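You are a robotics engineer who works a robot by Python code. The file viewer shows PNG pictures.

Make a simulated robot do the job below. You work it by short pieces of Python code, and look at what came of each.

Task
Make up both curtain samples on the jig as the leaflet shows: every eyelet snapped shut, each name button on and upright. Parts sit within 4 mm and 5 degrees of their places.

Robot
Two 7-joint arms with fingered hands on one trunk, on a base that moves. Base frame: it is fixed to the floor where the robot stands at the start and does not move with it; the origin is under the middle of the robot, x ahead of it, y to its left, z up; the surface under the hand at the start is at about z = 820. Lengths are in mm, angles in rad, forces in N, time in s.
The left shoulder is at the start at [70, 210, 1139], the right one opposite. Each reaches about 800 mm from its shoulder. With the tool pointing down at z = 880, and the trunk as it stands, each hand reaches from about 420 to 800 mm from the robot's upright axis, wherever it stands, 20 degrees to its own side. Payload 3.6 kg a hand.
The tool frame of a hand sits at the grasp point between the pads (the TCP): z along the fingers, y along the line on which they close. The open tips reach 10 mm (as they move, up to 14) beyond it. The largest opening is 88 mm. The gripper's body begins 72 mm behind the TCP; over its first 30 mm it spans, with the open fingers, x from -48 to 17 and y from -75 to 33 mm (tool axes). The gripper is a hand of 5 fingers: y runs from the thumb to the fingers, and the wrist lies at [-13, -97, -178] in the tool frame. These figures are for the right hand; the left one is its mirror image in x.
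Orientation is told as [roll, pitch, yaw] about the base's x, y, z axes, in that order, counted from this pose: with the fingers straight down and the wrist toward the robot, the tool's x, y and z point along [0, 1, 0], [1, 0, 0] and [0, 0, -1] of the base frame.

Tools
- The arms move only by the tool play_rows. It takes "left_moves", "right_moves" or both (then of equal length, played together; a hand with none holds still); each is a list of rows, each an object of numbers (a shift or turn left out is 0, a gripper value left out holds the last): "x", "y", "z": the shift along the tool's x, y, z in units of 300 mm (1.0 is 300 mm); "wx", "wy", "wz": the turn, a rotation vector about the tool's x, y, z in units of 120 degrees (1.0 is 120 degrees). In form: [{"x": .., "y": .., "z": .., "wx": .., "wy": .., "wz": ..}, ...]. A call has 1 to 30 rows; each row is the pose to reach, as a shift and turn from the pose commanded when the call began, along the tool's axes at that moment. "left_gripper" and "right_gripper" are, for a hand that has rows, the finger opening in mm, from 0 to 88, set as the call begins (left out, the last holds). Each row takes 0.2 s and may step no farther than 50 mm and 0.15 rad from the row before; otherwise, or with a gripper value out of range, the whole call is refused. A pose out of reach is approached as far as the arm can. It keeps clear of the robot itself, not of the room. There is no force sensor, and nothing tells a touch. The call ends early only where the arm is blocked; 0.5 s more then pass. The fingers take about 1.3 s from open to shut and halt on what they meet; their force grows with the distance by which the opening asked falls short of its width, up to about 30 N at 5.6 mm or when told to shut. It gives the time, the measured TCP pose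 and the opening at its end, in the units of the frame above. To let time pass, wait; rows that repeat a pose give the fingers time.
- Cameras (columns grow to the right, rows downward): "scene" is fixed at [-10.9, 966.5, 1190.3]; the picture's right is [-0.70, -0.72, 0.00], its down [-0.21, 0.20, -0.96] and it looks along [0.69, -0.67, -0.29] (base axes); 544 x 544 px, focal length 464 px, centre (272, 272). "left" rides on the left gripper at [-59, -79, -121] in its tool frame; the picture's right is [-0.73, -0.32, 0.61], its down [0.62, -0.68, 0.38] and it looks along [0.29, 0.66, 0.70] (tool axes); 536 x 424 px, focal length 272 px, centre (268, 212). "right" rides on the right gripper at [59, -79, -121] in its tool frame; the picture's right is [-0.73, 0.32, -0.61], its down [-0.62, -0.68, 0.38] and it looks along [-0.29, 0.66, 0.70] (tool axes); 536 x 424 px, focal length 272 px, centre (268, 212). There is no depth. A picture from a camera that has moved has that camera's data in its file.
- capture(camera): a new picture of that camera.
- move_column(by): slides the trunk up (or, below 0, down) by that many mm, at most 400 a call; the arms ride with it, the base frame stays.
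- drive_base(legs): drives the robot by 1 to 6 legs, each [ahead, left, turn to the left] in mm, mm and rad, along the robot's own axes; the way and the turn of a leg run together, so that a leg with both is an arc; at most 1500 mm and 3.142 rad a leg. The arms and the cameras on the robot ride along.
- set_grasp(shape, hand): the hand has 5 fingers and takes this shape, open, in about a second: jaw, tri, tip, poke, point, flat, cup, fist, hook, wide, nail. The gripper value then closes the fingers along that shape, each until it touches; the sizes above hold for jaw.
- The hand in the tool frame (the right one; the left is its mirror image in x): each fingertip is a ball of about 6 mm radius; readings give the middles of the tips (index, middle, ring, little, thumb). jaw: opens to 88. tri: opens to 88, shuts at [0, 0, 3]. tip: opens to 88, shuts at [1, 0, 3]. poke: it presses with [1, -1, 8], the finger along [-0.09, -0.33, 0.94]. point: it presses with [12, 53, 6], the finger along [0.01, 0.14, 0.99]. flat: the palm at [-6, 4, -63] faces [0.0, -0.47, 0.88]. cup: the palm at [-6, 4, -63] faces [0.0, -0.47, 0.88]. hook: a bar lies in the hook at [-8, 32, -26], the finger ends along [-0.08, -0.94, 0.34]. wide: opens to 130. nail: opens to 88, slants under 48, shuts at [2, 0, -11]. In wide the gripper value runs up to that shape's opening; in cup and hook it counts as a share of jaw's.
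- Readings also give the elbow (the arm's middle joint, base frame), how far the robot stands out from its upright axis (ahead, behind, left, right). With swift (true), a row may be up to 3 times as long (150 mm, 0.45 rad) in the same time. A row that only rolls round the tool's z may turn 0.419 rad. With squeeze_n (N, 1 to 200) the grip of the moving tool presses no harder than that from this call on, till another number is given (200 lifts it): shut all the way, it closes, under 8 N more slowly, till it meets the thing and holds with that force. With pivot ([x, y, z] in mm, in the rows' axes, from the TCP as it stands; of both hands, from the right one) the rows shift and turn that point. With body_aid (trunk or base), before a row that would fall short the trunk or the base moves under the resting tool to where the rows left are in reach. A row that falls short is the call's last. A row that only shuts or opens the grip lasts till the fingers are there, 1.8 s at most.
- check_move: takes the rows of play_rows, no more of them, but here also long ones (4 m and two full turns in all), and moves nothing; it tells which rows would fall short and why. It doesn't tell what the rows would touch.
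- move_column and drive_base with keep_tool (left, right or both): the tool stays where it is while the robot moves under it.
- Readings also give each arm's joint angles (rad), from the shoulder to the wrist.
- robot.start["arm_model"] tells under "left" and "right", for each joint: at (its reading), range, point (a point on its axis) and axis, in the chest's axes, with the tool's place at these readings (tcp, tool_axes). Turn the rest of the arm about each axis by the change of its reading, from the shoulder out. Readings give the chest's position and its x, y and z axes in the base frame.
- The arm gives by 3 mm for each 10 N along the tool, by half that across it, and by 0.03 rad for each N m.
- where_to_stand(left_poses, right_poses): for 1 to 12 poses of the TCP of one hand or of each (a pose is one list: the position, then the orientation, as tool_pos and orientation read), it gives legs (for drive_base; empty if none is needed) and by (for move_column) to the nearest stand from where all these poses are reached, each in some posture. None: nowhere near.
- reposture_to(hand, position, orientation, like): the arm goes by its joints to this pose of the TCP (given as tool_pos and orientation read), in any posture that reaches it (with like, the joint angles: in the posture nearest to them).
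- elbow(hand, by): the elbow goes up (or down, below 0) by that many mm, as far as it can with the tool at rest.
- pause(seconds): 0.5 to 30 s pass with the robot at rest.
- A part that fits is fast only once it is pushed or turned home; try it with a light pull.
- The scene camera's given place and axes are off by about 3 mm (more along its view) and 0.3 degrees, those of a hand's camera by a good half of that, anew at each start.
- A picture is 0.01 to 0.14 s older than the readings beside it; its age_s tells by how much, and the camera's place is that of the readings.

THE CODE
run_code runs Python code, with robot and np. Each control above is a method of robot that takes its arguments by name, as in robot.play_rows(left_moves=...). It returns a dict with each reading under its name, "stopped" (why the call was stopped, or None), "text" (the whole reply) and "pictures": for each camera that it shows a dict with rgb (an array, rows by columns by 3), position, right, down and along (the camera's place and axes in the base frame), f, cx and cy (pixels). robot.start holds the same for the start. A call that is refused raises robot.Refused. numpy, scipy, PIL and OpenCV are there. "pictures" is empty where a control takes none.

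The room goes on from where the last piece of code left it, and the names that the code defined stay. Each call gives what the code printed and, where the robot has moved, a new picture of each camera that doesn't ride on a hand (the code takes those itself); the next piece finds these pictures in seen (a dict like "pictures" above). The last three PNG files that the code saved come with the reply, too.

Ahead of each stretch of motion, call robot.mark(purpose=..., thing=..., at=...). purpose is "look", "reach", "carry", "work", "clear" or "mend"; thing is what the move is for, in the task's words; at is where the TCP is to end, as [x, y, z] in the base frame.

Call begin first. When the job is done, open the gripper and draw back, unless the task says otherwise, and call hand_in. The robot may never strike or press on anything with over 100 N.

Request:
begin()

```text
The code runs in /workdir/runs/start0.
clock: 0.0
left_tool_pos: [335.5, 460.1, 1025.6]
left_orientation: [-0.001, 0.0, -0.001]
left_grip_width: 88.0
left_shape: jaw
left_fingertips: [[-4.4, 48.7, 1.5], [8.6, 50.4, 2.8], [22.8, 50.1, -0.3], [35.2, 48.2, -15.8], [-0.7, -51.0, 0.9]]
left_joint angles: [-0.967, 1.094, 1.424, 2.232, 1.471, -1.414, 0.19]
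left_elbow: [-22.6, 493.1, 1072.4]
right_tool_pos: [530.6, 90.0, 1089.2]
right_orientation: [0.0, -0.001, -0.001]
right_grip_width: 87.4
right_shape: jaw
right_fingertips: [[4.3, 49.1, 2.3], [-9.2, 51.1, 3.1], [-22.8, 49.7, 0.3], [-36.9, 47.9, -15.2], [-0.1, -50.2, 1.1]]
right_joint angles: [2.023, 0.08, -1.703, 1.496, 1.386, -1.41, 1.443]
right_elbow: [348.1, -208.1, 1272.8]
trunk travel left (down, up): [-675.0, 265.0]
robot x, y, heading: [2.9, 3.4, -0.001]
stands out: [595.0, 267.0, 557.0, 272.0]
chest position: [0.9, 2.3, 1139.3]
chest axes: [[1.0, 0.0, -0.0019], [0.0, 1.0, -0.0019], [0.0019, 0.0019, 1.0]]
at 0 s; pictures: scene
```

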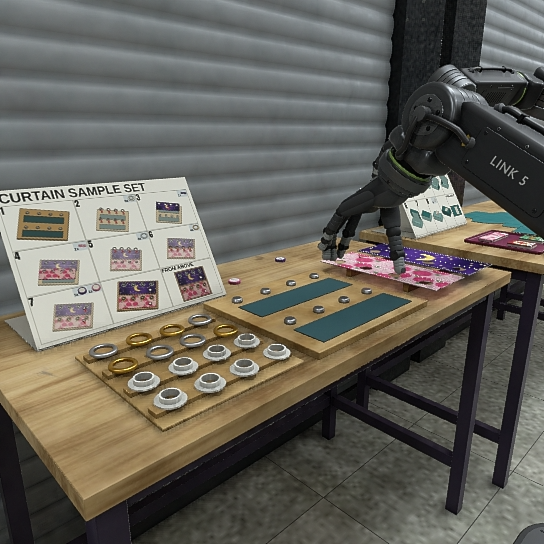

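```python
from PIL import Image
import os
print(os.getcwd())
print(robot.start.keys())
P={}
for c in ['scene','left','right']:
    r=robot.capture(camera=c)
    p=r['pictures'][c]; P[c]=p
    print(c,{k:v for k,v in p.items() if k!='rgb'})
    im=Image.fromarray(p['rgb']); im=im.resize((im.width*2,im.height*2),Image.LANCZOS); im.save(f'{c}0.png')
print(robot.start['arm_model'])
print(robot.start['text'])
```

```text
/workdir/runs/start0
dict_keys(['stopped', 'text', 'clock', 'left_tool_pos', 'left_orientation', 'left_grip_width', 'left_shape', 'left_fingertips', 'left_joint angles', 'left_elbow', 'right_tool_pos', 'right_orientation', 'right_grip_width', 'right_shape', 'right_fingertips', 'right_joint angles', 'right_elbow', 'trunk travel left (down, up)', 'robot x, y, heading', 'stands out', 'chest position', 'chest axes', 'pictures', 'arm_model'])
scene {'position': array([ -10.9,  966.5, 1190.3]), 'right': array([-0.6953, -0.7187,  0.    ]), 'down': array([-0.2073,  0.2006, -0.9575]), 'along': array([ 0.6882, -0.6657, -0.2885]), 'f': 463.5, 'cx': 272.0, 'cy': 272.0, 'age_s': 0.04}
left {'position': array([ 256.3,  400.9, 1146.7]), 'right': array([-0.3224, -0.7281, -0.6049]), 'down': array([-0.6824,  0.6217, -0.3846]), 'along': array([ 0.6561,  0.2887, -0.6973]), 'f': 272.1, 'cx': 268.0, 'cy': 212.0, 'age_s': 0.051}
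right {'position': array([ 452.6,  148.8, 1209.9]), 'right': array([ 0.3217, -0.7264,  0.6072]), 'down': array([-0.6819, -0.6227, -0.3836]), 'along': array([ 0.6568, -0.2907, -0.6957]), 'f': 272.1, 'cx': 268.0, 'cy': 212.0, 'age_s': 0.036}
{'left': {'at': [-0.96691, 1.09432, 1.42332, 2.23193, 1.47131, -1.41284, 0.19059], 'range': [[-1.15192, 2.96706], [-0.40143, 2.56563], [-2.56563, 2.56563], [0.03491, 2.51327], [-2.86234, 2.86234], [-1.41372, 1.41372], [-3.00197, 3.00197]], 'point': [[67.8, 140.2, 0.5], [67.8, 208.2, 0.7], [33.1, 290.0, -23.2], [-24.4, 494.1, -67.9], [62.2, 505.1, -24.2], [234.1, 467.8, 66.9], [267.3, 467.9, 23.0]], 'axis': [[0.0, -1.0, -0.0019], [0.5694, 0.0015, -0.822], [0.3771, -0.8891, 0.2596], [0.456, -0.0657, -0.8876], [-0.8678, 0.1883, -0.4598], [-0.1511, -0.9816, -0.1168], [-0.6039, -0.0019, 0.797]], 'slides': [False, False, False, False, False, False, False], 'tcp': [331.4, 455.6, -110.7], 'tool_axes': [[0.0001, 1.0, 0.0024], [1.0, -0.0001, 0.0026], [0.0026, 0.0024, -1.0]]}, 'right': {'at': [2.02249, 0.08098, -1.70327, 1.49627, 1.38544, -1.41075, 1.44409], 'range': [[-1.15192, 2.96706], [-0.40143, 2.56563], [-2.56563, 2.56563], [0.03491, 2.51327], [-2.86234, 2.86234], [-1.41372, 1.41372], [-3.00197, 3.00197]], 'point': [[67.8, -144.5, 0.0], [67.8, -212.4, -0.1], [150.3, -219.9, 40.1], [346.5, -208.7, 131.4], [390.5, -122.0, 139.7], [429.4, 72.0, 130.0], [462.6, 72.1, 86.2]], 'axis': [[0.0, -1.0, -0.0019], [0.4382, 0.0017, -0.8989], [0.8959, -0.0818, 0.4366], [-0.4247, 0.13, 0.8959], [0.1964, 0.9793, -0.049], [0.7904, -0.1285, 0.599], [0.6042, 0.0018, -0.7968]], 'slides': [False, False, False, False, False, False, False], 'tcp': [526.8, 85.0, -47.5], 'tool_axes': [[0.0007, 1.0, 0.0028], [1.0, -0.0007, 0.003], [0.003, 0.0028, -1.0]]}}
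clock: 0.0
left_tool_pos: [335.5, 460.1, 1025.6]
left_orientation: [-0.001, 0.0, -0.001]
left_grip_width: 88.0
left_shape: jaw
left_fingertips: [[-4.4, 48.7, 1.5], [8.6, 50.4, 2.8], [22.8, 50.1, -0.3], [35.2, 48.2, -15.8], [-0.7, -51.0, 0.9]]
left_joint angles: [-0.967, 1.094, 1.424, 2.232, 1.471, -1.414, 0.19]
left_elbow: [-22.6, 493.1, 1072.4]
right_tool_pos: [530.6, 90.0, 1089.2]
right_orientation: [0.0, -0.001, -0.001]
right_grip_width: 87.4
right_shape: jaw
right_fingertips: [[4.3, 49.1, 2.3], [-9.2, 51.1, 3.1], [-22.8, 49.7, 0.3], [-36.9, 47.9, -15.2], [-0.1, -50.2, 1.1]]
right_joint angles: [2.023, 0.08, -1.703, 1.496, 1.386, -1.41, 1.443]
right_elbow: [348.1, -208.1, 1272.8]
trunk travel left (down, up): [-675.0, 265.0]
robot x, y, heading: [2.9, 3.4, -0.001]
stands out: [595.0, 267.0, 557.0, 272.0]
chest position: [0.9, 2.3, 1139.3]
chest axes: [[1.0, 0.0, -0.0019], [0.0, 1.0, -0.0019], [0.0019, 0.0019, 1.0]]
at 0 s; pictures: scene0.png, left0.png, right0.png
```

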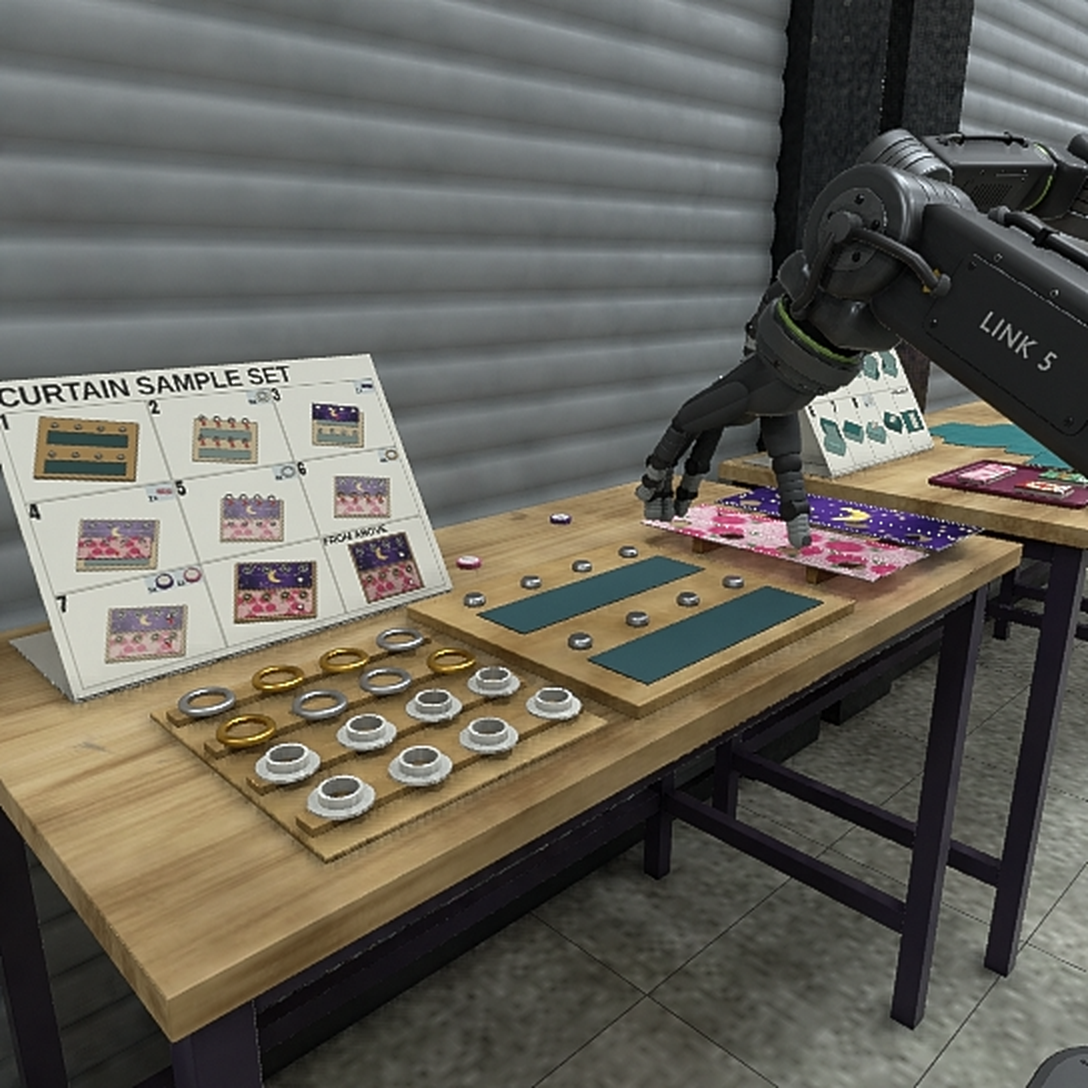

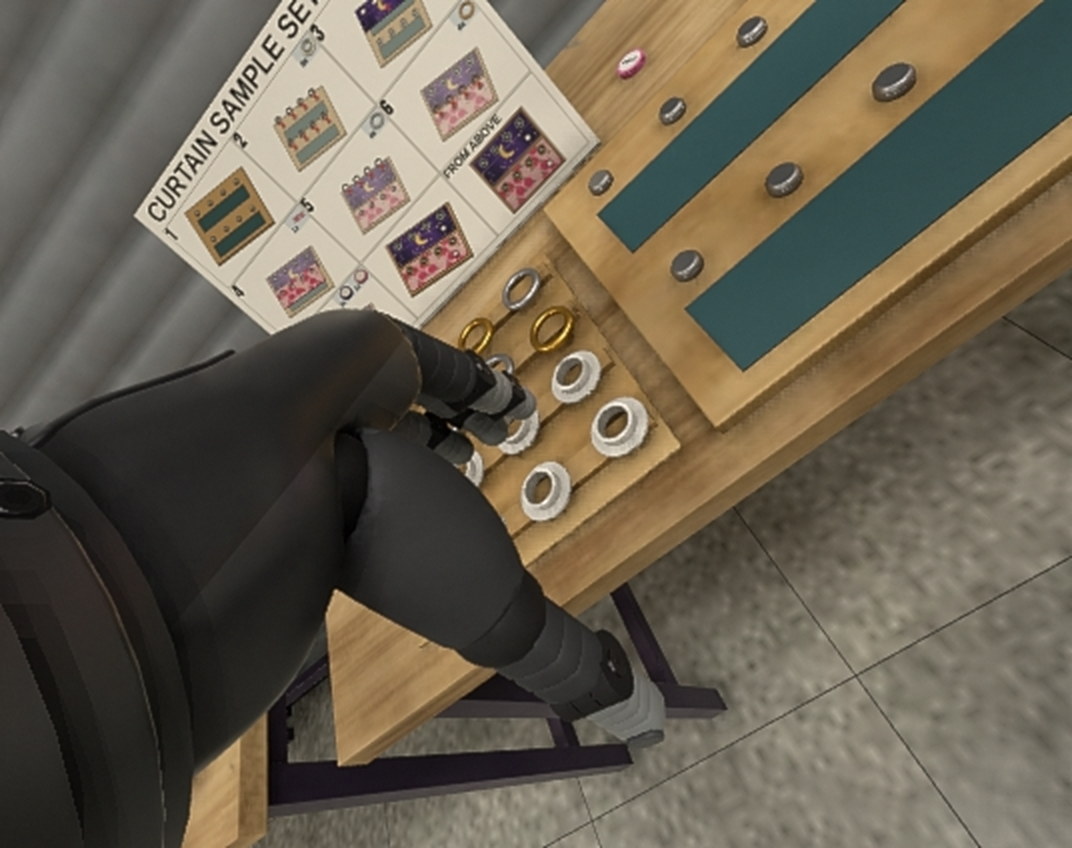

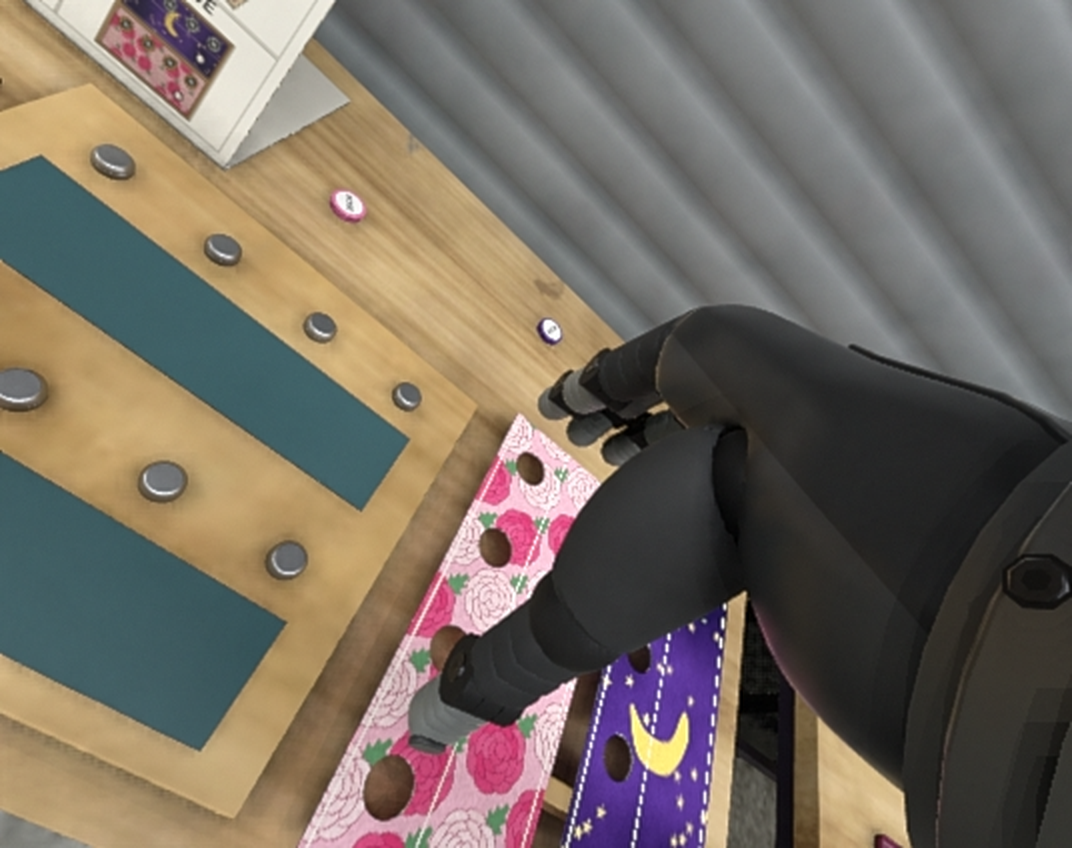

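```python
import cv2
def crop(p,x0,y0,x1,y1,s,name):
    a=p['rgb'][y0:y1,x0:x1]
    im=Image.fromarray(a).resize((int((x1-x0)*s),int((y1-y0)*s)),Image.BICUBIC); im.save(name)
crop(P['scene'],0,170,240,360,6,'a.png')
crop(P['left'],60,0,310,175,6,'b.png')
crop(P['right'],0,0,190,100,7,'c.png')
```

```text
at 0 s; pictures: a.png, b.png, c.png
```

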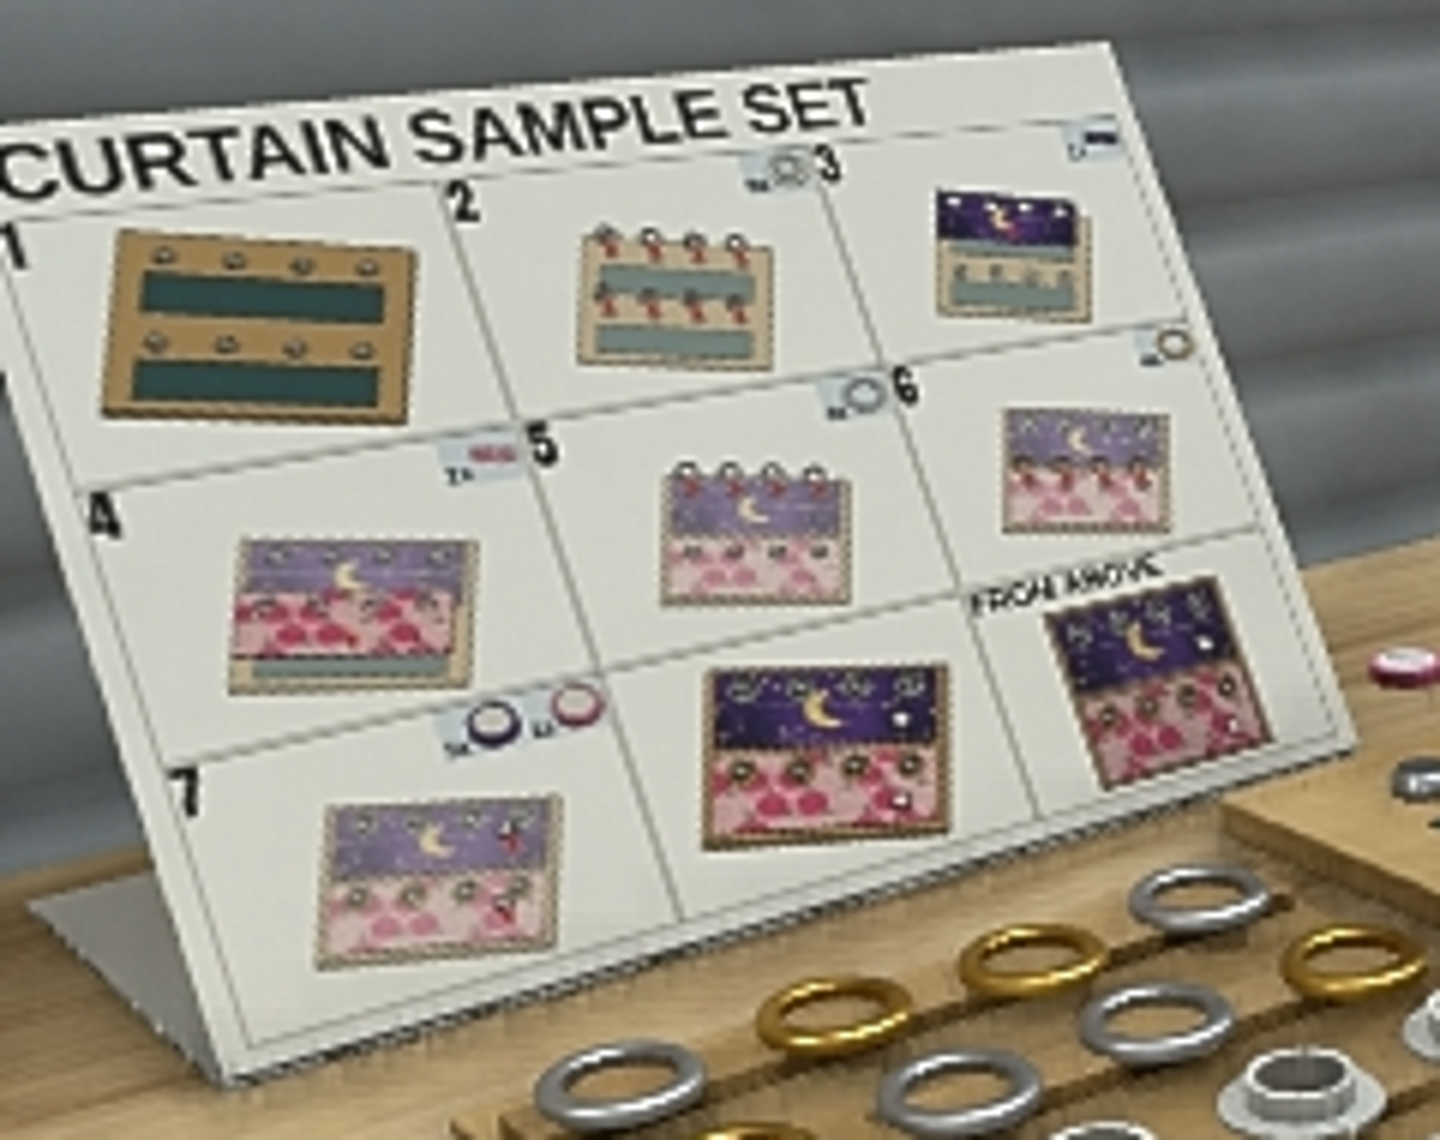

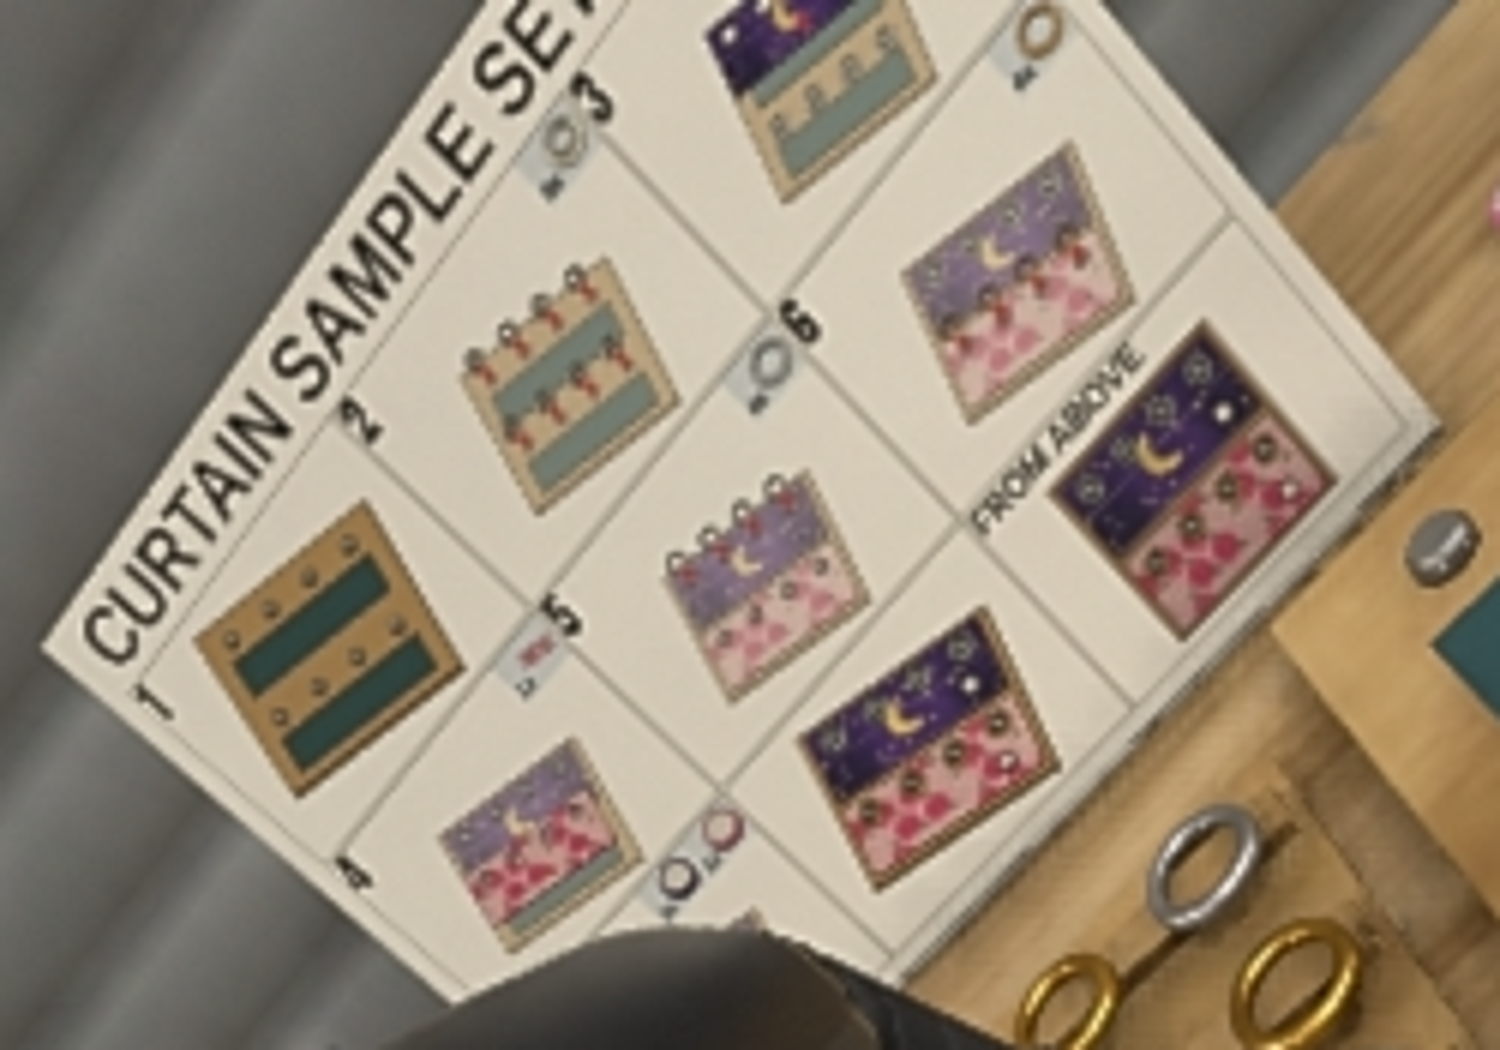

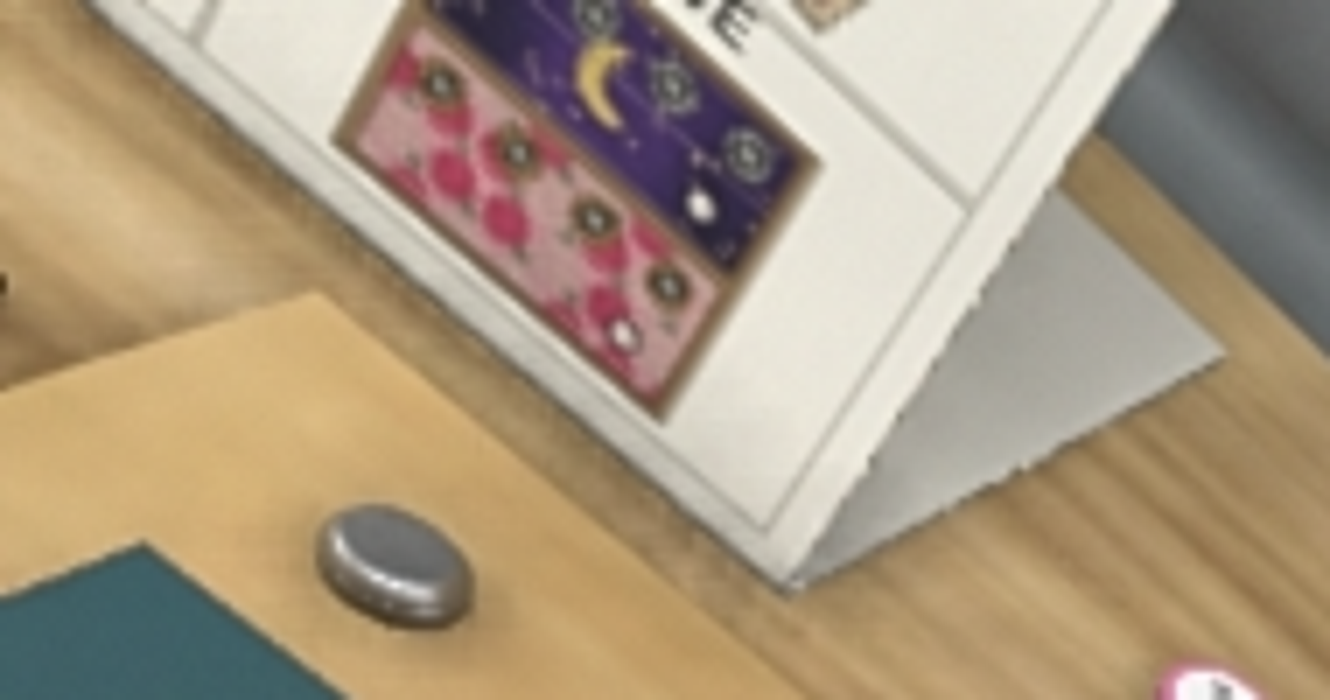

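```python
def ray(p,u,v):
    d=p['along']+p['right']*(u-p['cx'])/p['f']+p['down']*(v-p['cy'])/p['f']
    return np.array(p['position'],float), d/np.linalg.norm(d)
def bp(p,u,v,z):
    o,d=ray(p,u,v); return o+d*(z-o[2])/d[2]
def proj(p,X):
    X=np.asarray(X,float)-p['position']
    R=np.array([p['right'],p['down'],p['along']]).T
    c=X@np.linalg.inv(R).T
    return np.stack([p['cx']+p['f']*c[...,0]/c[...,2],p['cy']+p['f']*c[...,1]/c[...,2]],-1)
def tri(obs):
    A=np.zeros((3,3));b=np.zeros(3)
    for p,u,v in obs:
        o,d=ray(p,u,v);M=np.eye(3)-np.outer(d,d);A+=M;b+=M@o
    X=np.linalg.solve(A,b)
    return X,[np.round(proj(p,X)-[u,v],1) for p,u,v in obs]
def top(p,x0,x1,y0,y1,z,s,name=None,grid=20):
    # picture: up = +x, left = +y
    H=int((x1-x0)*s);W=int((y1-y0)*s)
    xs=x1-(np.arange(H)+.5)/s; ys=y1-(np.arange(W)+.5)/s
    X=np.stack(list(np.meshgrid(xs,ys,indexing='ij'))+[np.full((H,W),z)],-1)
    uv=proj(p,X).astype(np.float32)-0.5
    im=cv2.remap(np.ascontiguousarray(p['rgb']),uv[...,0],uv[...,1],cv2.INTER_CUBIC)
    if grid:
        ov=im.copy()
        for x in np.arange(np.ceil(x0/grid)*grid,x1,grid):
            r=int((x1-x)*s);cv2.line(ov,(0,r),(W,r),(0,255,255),1);cv2.putText(im,str(int(x)),(0,r-2),0,0.4,(255,255,0),1);cv2.putText(ov,str(int(x)),(0,r-2),0,0.4,(255,255,0),1)
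        for y in np.arange(np.ceil(y0/grid)*grid,y1,grid):
            c=int((y1-y)*s);cv2.line(ov,(c,0),(c,H),(0,255,255),1);cv2.putText(im,str(int(y)),(c+1,12),0,0.4,(255,255,0),1);cv2.putText(ov,str(int(y)),(c+1,12),0,0.4,(255,255,0),1)
        im=cv2.addWeighted(im,0.75,ov,0.25,0)
    if name: Image.fromarray(im).save(name)
    return im
S,L,R=P['scene'],P['left'],P['right']
h=lambda p,u,v:(p,u/2,v/2)
pts={'pegB1':[h(S,474,597),h(L,600,180),h(R,113,158)],
'pegB2':[h(S,531,580),h(L,672,108),h(R,223,247)],
'pegB3':[h(S,582,564),h(L,752,28),h(R,320,324)],
'pegB4':[h(S,628,550),h(R,406,394)],
'pegF1':[h(S,581,638),h(L,686,262)],
'pegF2':[h(S,637,617),h(L,784,175),h(R,20,385)],
'pegF3':[h(S,688,596),h(L,894,78),h(R,162,479)],
'pegF4':[h(S,733,580),h(R,286,558)],
'jigBL':[h(S,407,606),h(L,544,208),h(R,90,83)],
'jigFL':[h(S,638,706),h(L,718,427)],
'jigFR':[h(S,854,601),h(R,233,818)],
'feltB_BL':[h(S,475,612),h(L,597,214),h(R,42,155)],
'feltB_FL':[h(S,524,634),h(L,634,253)],
'feltF_BL':[h(S,587,659),h(L,686,310)],
'feltF_FL':[h(S,647,684),h(L,745,371)],
'feltB_BR':[h(S,660,556),h(R,409,440)],
'feltB_FR':[h(S,705,569),h(R,362,511)],
'feltF_BR':[h(S,768,586),h(R,286,623)],
'feltF_FR':[h(S,824,602),h(R,201,750)],
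'pinkbtn':[h(S,469,560),h(L,630,62),h(R,348,204)],
'purbtn':[h(S,561,517),h(R,550,329)],
'pinkcorner':[h(S,640,522),h(R,521,414)],
'leafBR':[h(S,453,590),h(L,600,141),h(R,226,168)],
'base_a':[h(S,554,694),h(L,616,421)],
'ring':[h(S,451,659),h(L,552,328)],
'ring2':[h(S,400,639),h(L,521,289)],
}
for k,o in pts.items():
    X,e=tri(o);print(k,np.round(X,1),e)
top(S,330,850,-350,750,832,1.3,'a.png',50)
top(L,330,850,-50,750,832,1.5,'b.png',50)
top(R,330,850,-350,450,832,1.5,'c.png',50);
```

```text
pegB1 [725.2 362.4 845.1] [array([-0.7, -0.5]), array([-0.2, -0.4]), array([-0.5,  1.7])]
pegB2 [724.8 278.1 845.2] [array([-0.8, -0.7]), array([ 0.1, -0.1]), array([-0.5,  1.5])]
pegB3 [724.3 194.4 846.1] [array([-0.9, -0.8]), array([-0.1,  0.2]), array([-0.4,  1.8])]
pegB4 [723.9 110.9 845.7] [array([-0.9, -0.6]), array([-0.4,  1.7])]
pegF1 [564.4 361.6 845. ] [array([-0.5, -0.6]), array([0.8, 0.5])]
pegF2 [567.8 277.  843.9] [array([-1.3, -1. ]), array([-0. ,  0.5]), array([-0.4,  2.9])]
pegF3 [566.3 193.6 845.5] [array([-1.3, -0.6]), array([0.5, 0.1]), array([-0.6,  2.2])]
pegF4 [566.5 109.5 843.4] [array([-1.4, -0.4]), array([-0.5,  2.7])]
jigBL [770.9 418.5 837.7] [array([-0.5, -0.7]), array([0. , 0.1]), array([-0.2,  1.4])]
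jigFL [443.8 417.4 834.8] [array([-0.4, -0.3]), array([0.6, 0.3])]
jigFR [445.8  50.7 833.5] [array([-1.2,  0. ]), array([-0.3,  3. ])]
feltB_BL [696.3 384.3 840.6] [array([-0.3, -0. ]), array([-0.2, -0.5]), array([-0.5,  0.9])]
feltB_FL [620.8 383.8 838.3] [array([-0.2, -0.3]), array([0.4, 0.2])]
feltF_BL [534.3 384.1 838.8] [array([-0.3, -0.3]), array([0.5, 0.3])]
feltF_FL [463.1 382.8 837.1] [array([-0.4, -0.3]), array([0.6, 0.3])]
feltB_BR [693.2  86.4 839.7] [array([-1.4, -0.8]), array([-0.6,  2.5])]
feltB_FR [623.3  85.7 838.1] [array([-1.3, -0.5]), array([-0.4,  2.3])]
feltF_BR [535.8  85.3 837.8] [array([-1.7, -0.4]), array([-0.5,  3.4])]
feltF_FR [464.1  84.9 836.5] [array([-1.6, -0.1]), array([-0.6,  3.7])]
pinkbtn [864.  255.3 831.9] [array([-0.7, -0.5]), array([ 0.5, -0.4]), array([-0.6,  0.7])]
purbtn [929.   25.2 833.7] [array([-0.7, -0.7]), array([-0.5,  1.3])]
pinkcorner [783.9  16.8 852.5] [array([-0.8, -0.6]), array([-0.4,  1.4])]
leafBR [801.8 332.3 827.5] [array([-1.1, -1. ]), array([ 0.6, -0.3]), array([-0.8,  1.4])]
base_a [491.1 469.2 846.3] [array([0., 0.]), array([-0., -0.])]
ring [620.9 475.8 838.9] [array([-0., -0.]), array([0., 0.])]
ring2 [693.5 481.8 839.4] [array([-0.1, -0.2]), array([0.2, 0.2])]
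at 0 s; pictures: a.png, b.png, c.png
```

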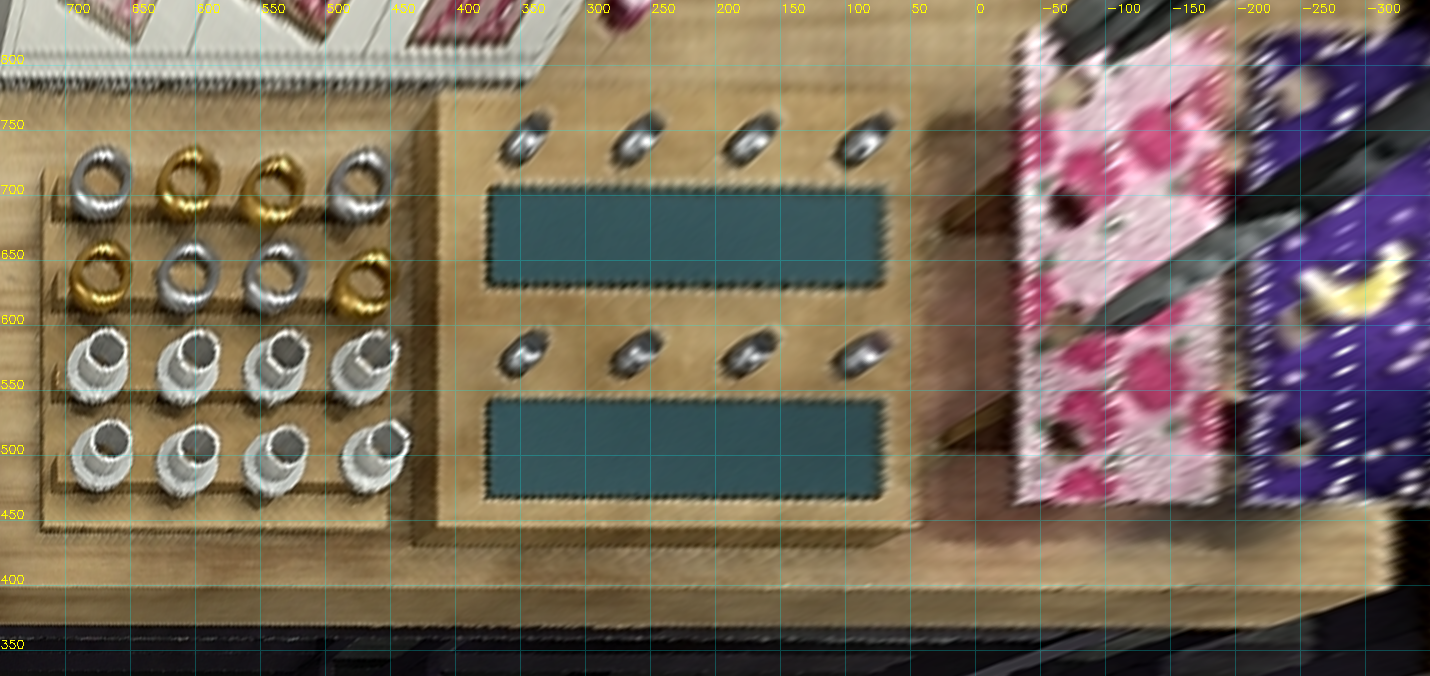

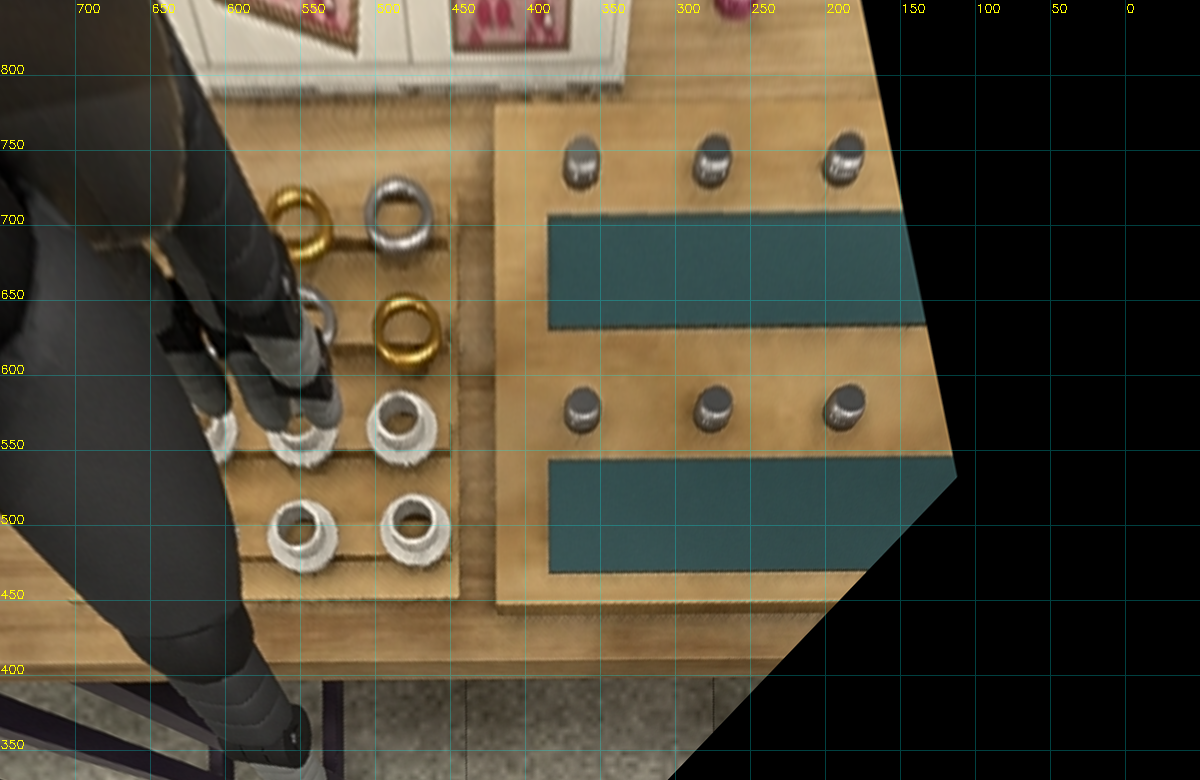

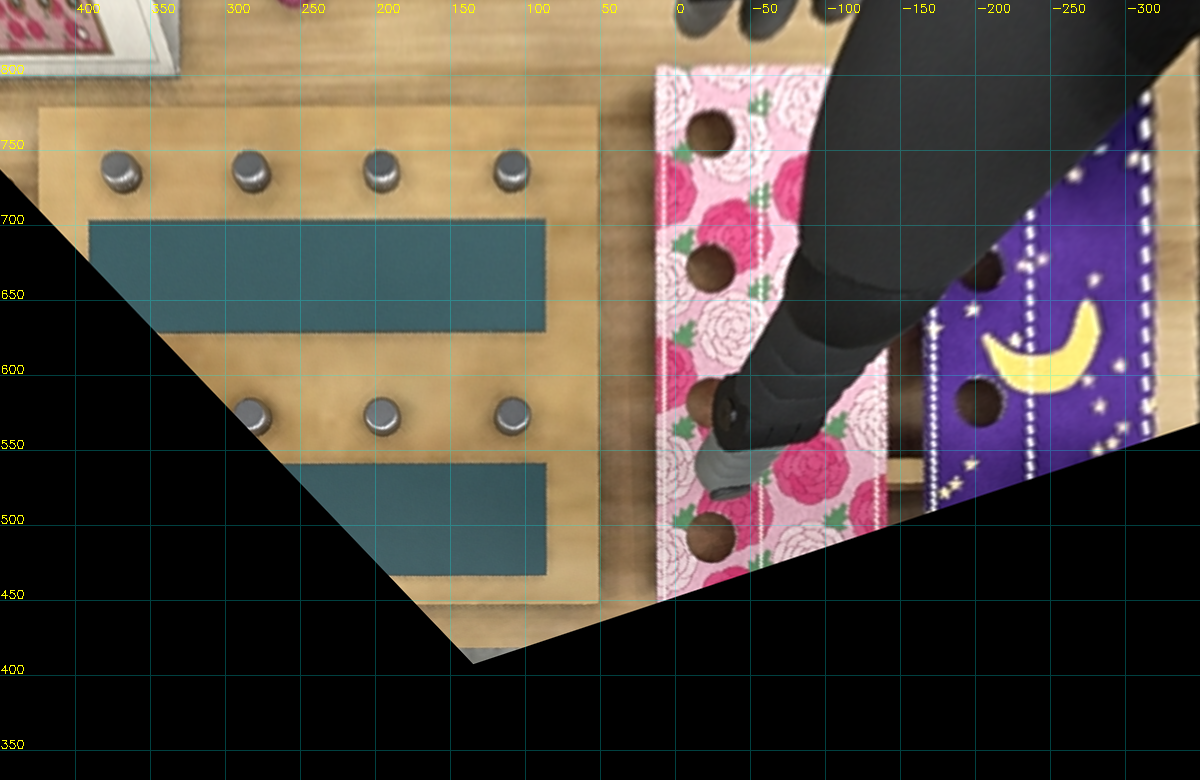

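```python
from scipy.spatial.transform import Rotation as Rot, Slerp
from scipy.optimize import least_squares
R0=np.array([[0,1,0],[1,0,0],[0,0,-1.]]).T
def RPY(r,p,y): return Rot.from_euler('xyz',[r,p,y]).as_matrix()@R0
def toRPY(M): return Rot.from_matrix(M@R0.T).as_euler('xyz')
AM=robot.start['arm_model']
def fk(hand,q,full=False):
    m=AM[hand];Rm=np.eye(3);t=np.zeros(3);pts=[]
    for i in range(7):
        a=np.array(m['axis'][i]);a=a/np.linalg.norm(a);p=np.array(m['point'][i])
        pts.append(Rm@p+t)
        Q=cv2.Rodrigues(a*(q[i]-m['at'][i]))[0]
        t=t+Rm@(p-Q@p);Rm=Rm@Q
    X=Rm@np.array(m['tcp'])+t;M=Rm@np.array(m['tool_axes']).T
    return (X,M,pts) if full else (X,M)
def ik(hand,X,M,chest,q0=None,n=8,seed=0,marg=0.03):
    m=AM[hand];lo,hi=np.array(m['range']).T;lo=lo+marg;hi=hi-marg
    rng=np.random.default_rng(seed);out=[]
    for k in range(n):
        q=np.clip(np.array(q0 if q0 is not None else m['at']),lo+1e-3,hi-1e-3) if k==0 else rng.uniform(lo,hi)
        def f(q):
            x,r=fk(hand,q);return np.r_[x+chest-X,200*cv2.Rodrigues(r@M.T)[0].ravel()]
        s=least_squares(f,q,bounds=(lo,hi),max_nfev=60)
        out.append((np.linalg.norm(s.fun),s.x))
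        if out[-1][0]<0.5:break
    return min(out,key=lambda a:a[0])
for bx,by,bz in [(80,200,1139),(100,200,1200),(80,250,1180),(120,220,1200)]:
    print(bx,by,bz)
    for X,yaw in [((490,470,842),0),((490,470,900),0),((490,680,842),0),((490,680,900),0),((693,680,840),0),((725,362,845),0),((725,110,845),0),((725,110,845),-.4),((565,110,845),0),((565,110,900),-.4)]:
        e,q=ik('left',np.array(X,float),RPY(0,0,yaw),np.array([bx,by,bz]),n=3)
        print('  ',X,yaw,round(e,1),np.round(q,2))
crop(P['scene'],70,300,310,440,6,'a.png')
crop(P['scene'],300,220,530,310,6,'b.png')
crop(P['left'],230,120,345,275,8,'c.png')
```

```text
80 200 1139
   (490, 470, 842) 0 0.0 [ 0.15  1.23 -0.5   2.36  0.57 -1.19  1.  ]
   (490, 470, 900) 0 0.0 [ 1.98  1.41 -2.27  2.43  0.76 -1.05  1.26]
   (490, 680, 842) 0 0.0 [-1.12  1.34  0.81  1.91  1.21 -0.68  0.26]
   (490, 680, 900) 0 0.7 [ 2.92  0.93  2.53  1.96 -2.83 -0.01 -1.36]
   (693, 680, 840) 0 1.6 [ 1.81  0.29  2.54  1.08 -1.54 -0.66 -1.59]
   (725, 362, 845) 0 0.0 [ 1.84  0.39 -2.46  1.4   1.19 -0.54  1.39]
   (725, 110, 845) 0 0.0 [ 1.71 -0.32 -2.54  0.83  1.72 -0.68  1.32]
   (725, 110, 845) -0.4 0.0 [ 1.69 -0.18 -2.39  0.89  1.73 -0.5   0.83]
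   (565, 110, 845) 0 0.0 [ 1.98 -0.24 -2.39  1.67  1.18 -0.86  2.15]
   (565, 110, 900) -0.4 8.0 [ 1.93  0.06 -2.15  1.75  1.12 -0.82  1.56]
100 200 1200
   (490, 470, 842) 0 0.0 [ 1.51  1.3  -2.25  2.3   0.25 -0.92  1.59]
   (490, 470, 900) 0 0.0 [ 0.03  1.28 -0.44  2.42  0.53 -1.17  1.05]
   (490, 680, 842) 0 0.0 [ 1.54  1.7  -2.16  1.86  1.02 -0.37  0.51]
   (490, 680, 900) 0 0.0 [-0.39  2.13 -0.6   1.95 -0.92 -0.17  2.94]
   (693, 680, 840) 0 0.0 [ 1.66  0.92 -2.53  1.06 -0.67  0.23  2.75]
   (725, 362, 845) 0 0.0 [ 1.7   0.4  -2.44  1.4   0.93 -0.55  1.6 ]
   (725, 110, 845) 0 0.0 [ 1.53 -0.25 -2.34  0.84  1.32 -0.75  1.47]
   (725, 110, 845) -0.4 4.1 [ 1.62 -0.23 -2.53  0.93  1.51 -0.39  1.15]
   (565, 110, 845) 0 0.1 [ 1.89 -0.36 -2.53  1.64  1.07 -0.81  2.36]
   (565, 110, 900) -0.4 0.0 [ 1.82  0.01 -2.23  1.8   0.86 -0.86  1.82]
80 250 1180
   (490, 470, 842) 0 0.1 [ 0.17  0.98 -0.62  2.31  0.36 -1.31  0.98]
   (490, 470, 900) 0 0.0 [-0.89  2.4   0.28  2.42  0.41 -0.86  2.13]
   (490, 680, 842) 0 0.0 [ 1.54  1.64 -2.09  1.99  0.83 -0.52  0.78]
   (490, 680, 900) 0 3.5 [-0.62  1.14  0.52  2.07  1.03 -0.99  0.29]
   (693, 680, 840) 0 35.6 [-1.12  2.48  0.08  1.4  -0.5  -0.04  2.97]
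   (725, 362, 845) 0 0.0 [ 1.76  0.21 -2.53  1.29  1.15 -0.5   1.58]
   (725, 110, 845) 0 14.9 [ 1.47 -0.37 -2.32  0.58  1.45 -0.74  1.28]
   (725, 110, 845) -0.4 0.0 [ 1.35 -0.35 -2.    0.4   1.48 -0.66  0.56]
   (565, 110, 845) 0 0.0 [ 1.64 -0.23 -2.18  1.43  1.02 -1.1   1.97]
   (565, 110, 900) -0.4 0.0 [ 2.04 -0.31 -2.43  1.6   1.15 -0.56  1.89]
120 220 1200
   (490, 470, 842) 0 2.3 [-0.25  0.96 -0.28  2.37  0.3  -1.19  0.85]
   (490, 470, 900) 0 2.9 [-0.14  1.07 -0.25  2.48  0.47 -1.33  0.91]
   (490, 680, 842) 0 0.4 [-0.85  1.12  0.5   1.96  0.99 -0.69  0.23]
   (490, 680, 900) 0 0.1 [-1.12  1.18  0.83  2.07  1.1  -0.75  0.28]
   (693, 680, 840) 0 0.0 [ 1.71  1.   -2.51  1.25  1.86 -0.2   0.18]
   (725, 362, 845) 0 0.0 [ 0.82  0.52 -1.01  1.5   0.46 -1.17  0.85]
   (725, 110, 845) 0 14.5 [ 1.57 -0.2  -2.31  1.04  1.13 -0.77  1.68]
   (725, 110, 845) -0.4 5.1 [ 1.64 -0.24 -2.51  1.02  1.36 -0.41  1.32]
   (565, 110, 845) 0 11.7 [ 0.11 -0.37 -0.67  1.66  2.54  1.38 -2.56]
   (565, 110, 900) -0.4 0.0 [ 1.81 -0.04 -2.2   1.81  0.86 -0.91  1.86]
at 0 s; pictures: a.png, b.png, c.png
```

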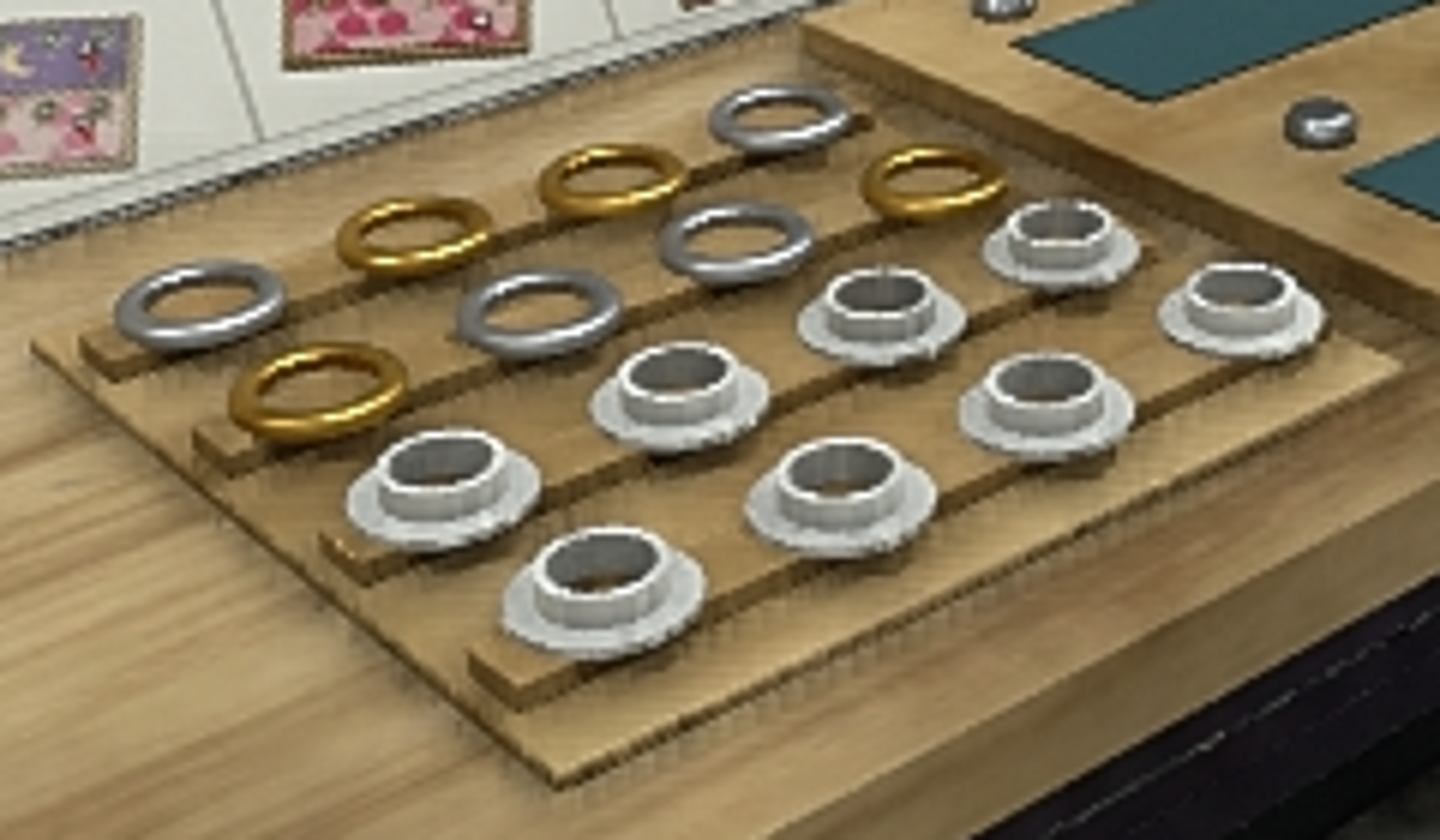

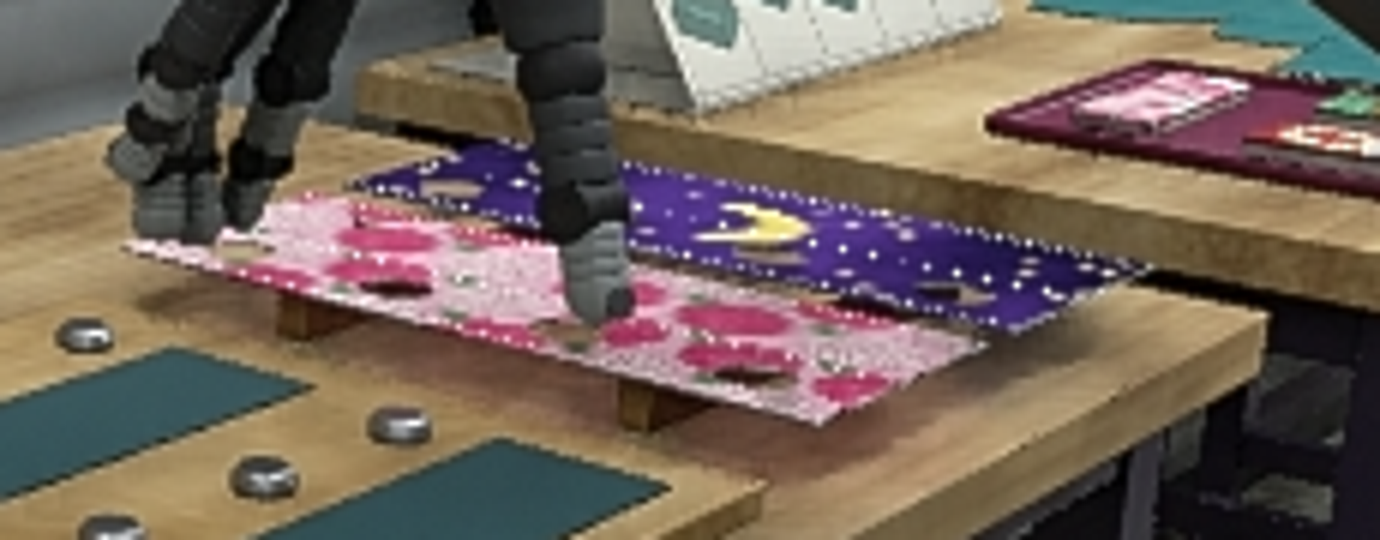

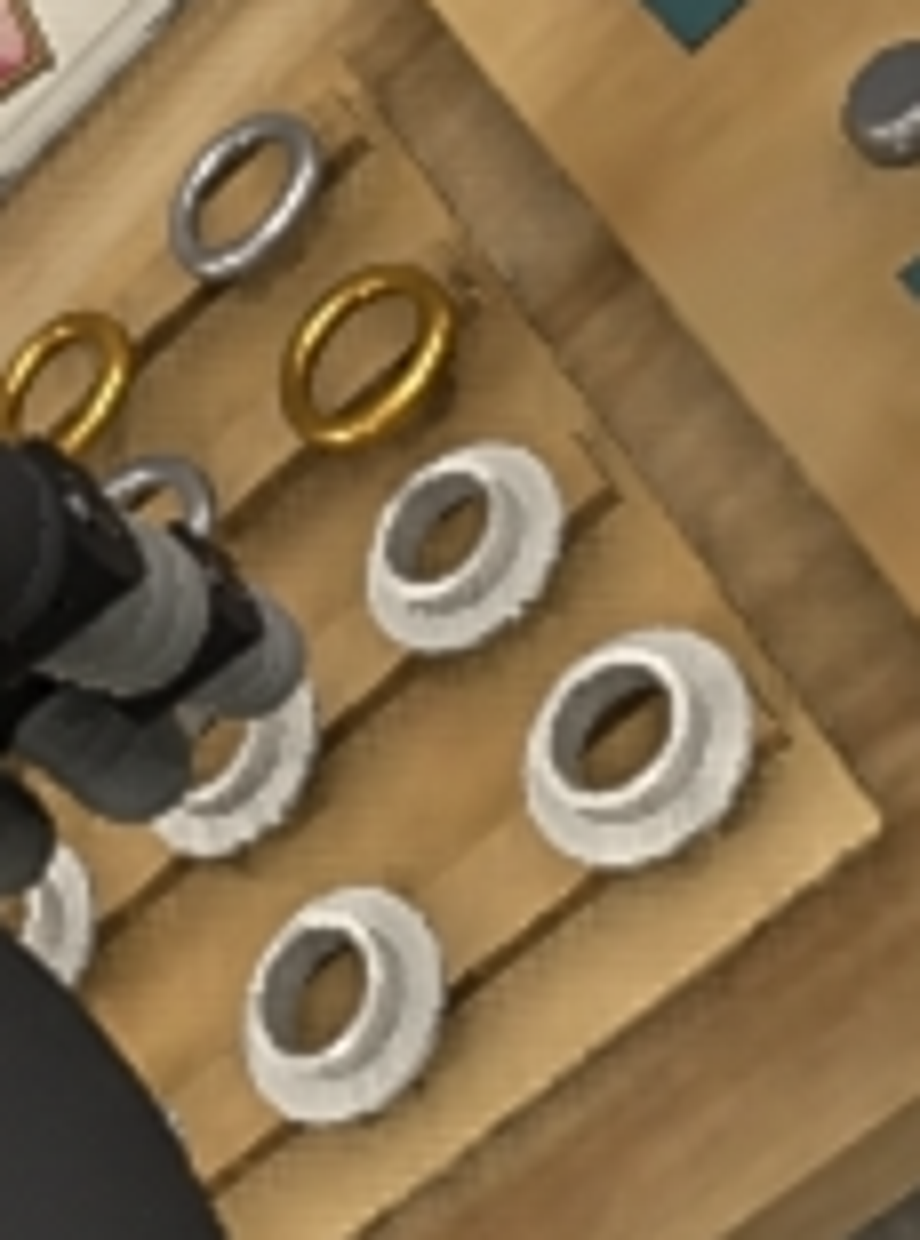

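```python
ST=dict(robot.start)
def upd(r):
    global ST
    ST=r
    if r.get('stopped'): print('STOPPED:',r['stopped'])
    return r
def meas(hand,r=None):
    r=r or ST
    return np.array(r[hand+'_tool_pos'],float),RPY(*r[hand+'_orientation'])
def show(hand):
    print(hand,ST[hand+'_tool_pos'],ST[hand+'_orientation'],'w',ST[hand+'_grip_width'],'q',ST[hand+'_joint angles'],'elb',ST[hand+'_elbow'],'chest',ST['chest position'],'t',ST['clock'])
LOG=[]
def cap(c,tag=None):
    r=robot.capture(camera=c);p=dict(r['pictures'][c]);p['cam']=c;p['tag']=tag
    p['st']={k:v for k,v in r.items() if k not in('pictures','text')}
    LOG.append(p);return p
def save(p,name,s=2):
    im=Image.fromarray(p['rgb']);im.resize((im.width*s,im.height*s),Image.BICUBIC).save(name)
robot.mark(purpose='reach',thing='white eyelet bases',at=[405,650,1025])
upd(robot.drive_base(legs=[[70,190,0]]))
upd(robot.set_grasp(shape='tri',hand='left'))
print(ST['text'])
L1=cap('left');R1=cap('right');save(L1,'a.png');save(R1,'b.png')
print(L1['st'].keys())
```

```text
clock: 3.3
left_tool_pos: [406.5, 648.4, 1025.3]
left_orientation: [-0.001, 0.0, -0.002]
left_grip_width: 86.4
left_shape: tri
left_fingertips: [[-6.9, 48.2, 2.2], [7.4, 50.2, 2.8], [20.8, -6.0, -41.9], [31.6, -7.9, -45.8], [-0.7, -51.0, 0.9]]
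left_joint angles: [-0.967, 1.096, 1.422, 2.231, 1.471, -1.414, 0.192]
left_elbow: [49.2, 684.5, 1072.6]
right_tool_pos: [600.9, 276.1, 1089.5]
right_orientation: [0.0, 0.001, -0.002]
right_grip_width: 87.4
right_shape: jaw
right_fingertips: [[4.3, 49.1, 2.3], [-9.2, 51.1, 3.1], [-22.8, 49.7, 0.3], [-36.9, 47.9, -15.2], [-0.1, -50.2, 1.1]]
right_joint angles: [2.023, 0.08, -1.703, 1.494, 1.386, -1.412, 1.442]
right_elbow: [420.5, -18.6, 1270.3]
trunk travel left (down, up): [-675.0, 265.0]
robot x, y, heading: [74.1, 189.6, -0.001]
stands out: [595.0, 267.0, 557.0, 271.0]
chest position: [72.9, 190.9, 1139.6]
chest axes: [[1.0, -0.0016, -0.0019], [0.0016, 1.0, -0.0019], [0.0019, 0.0019, 1.0]]
dict_keys(['stopped', 'taken'])
at 3 s; pictures: scene, a.png, b.png
```

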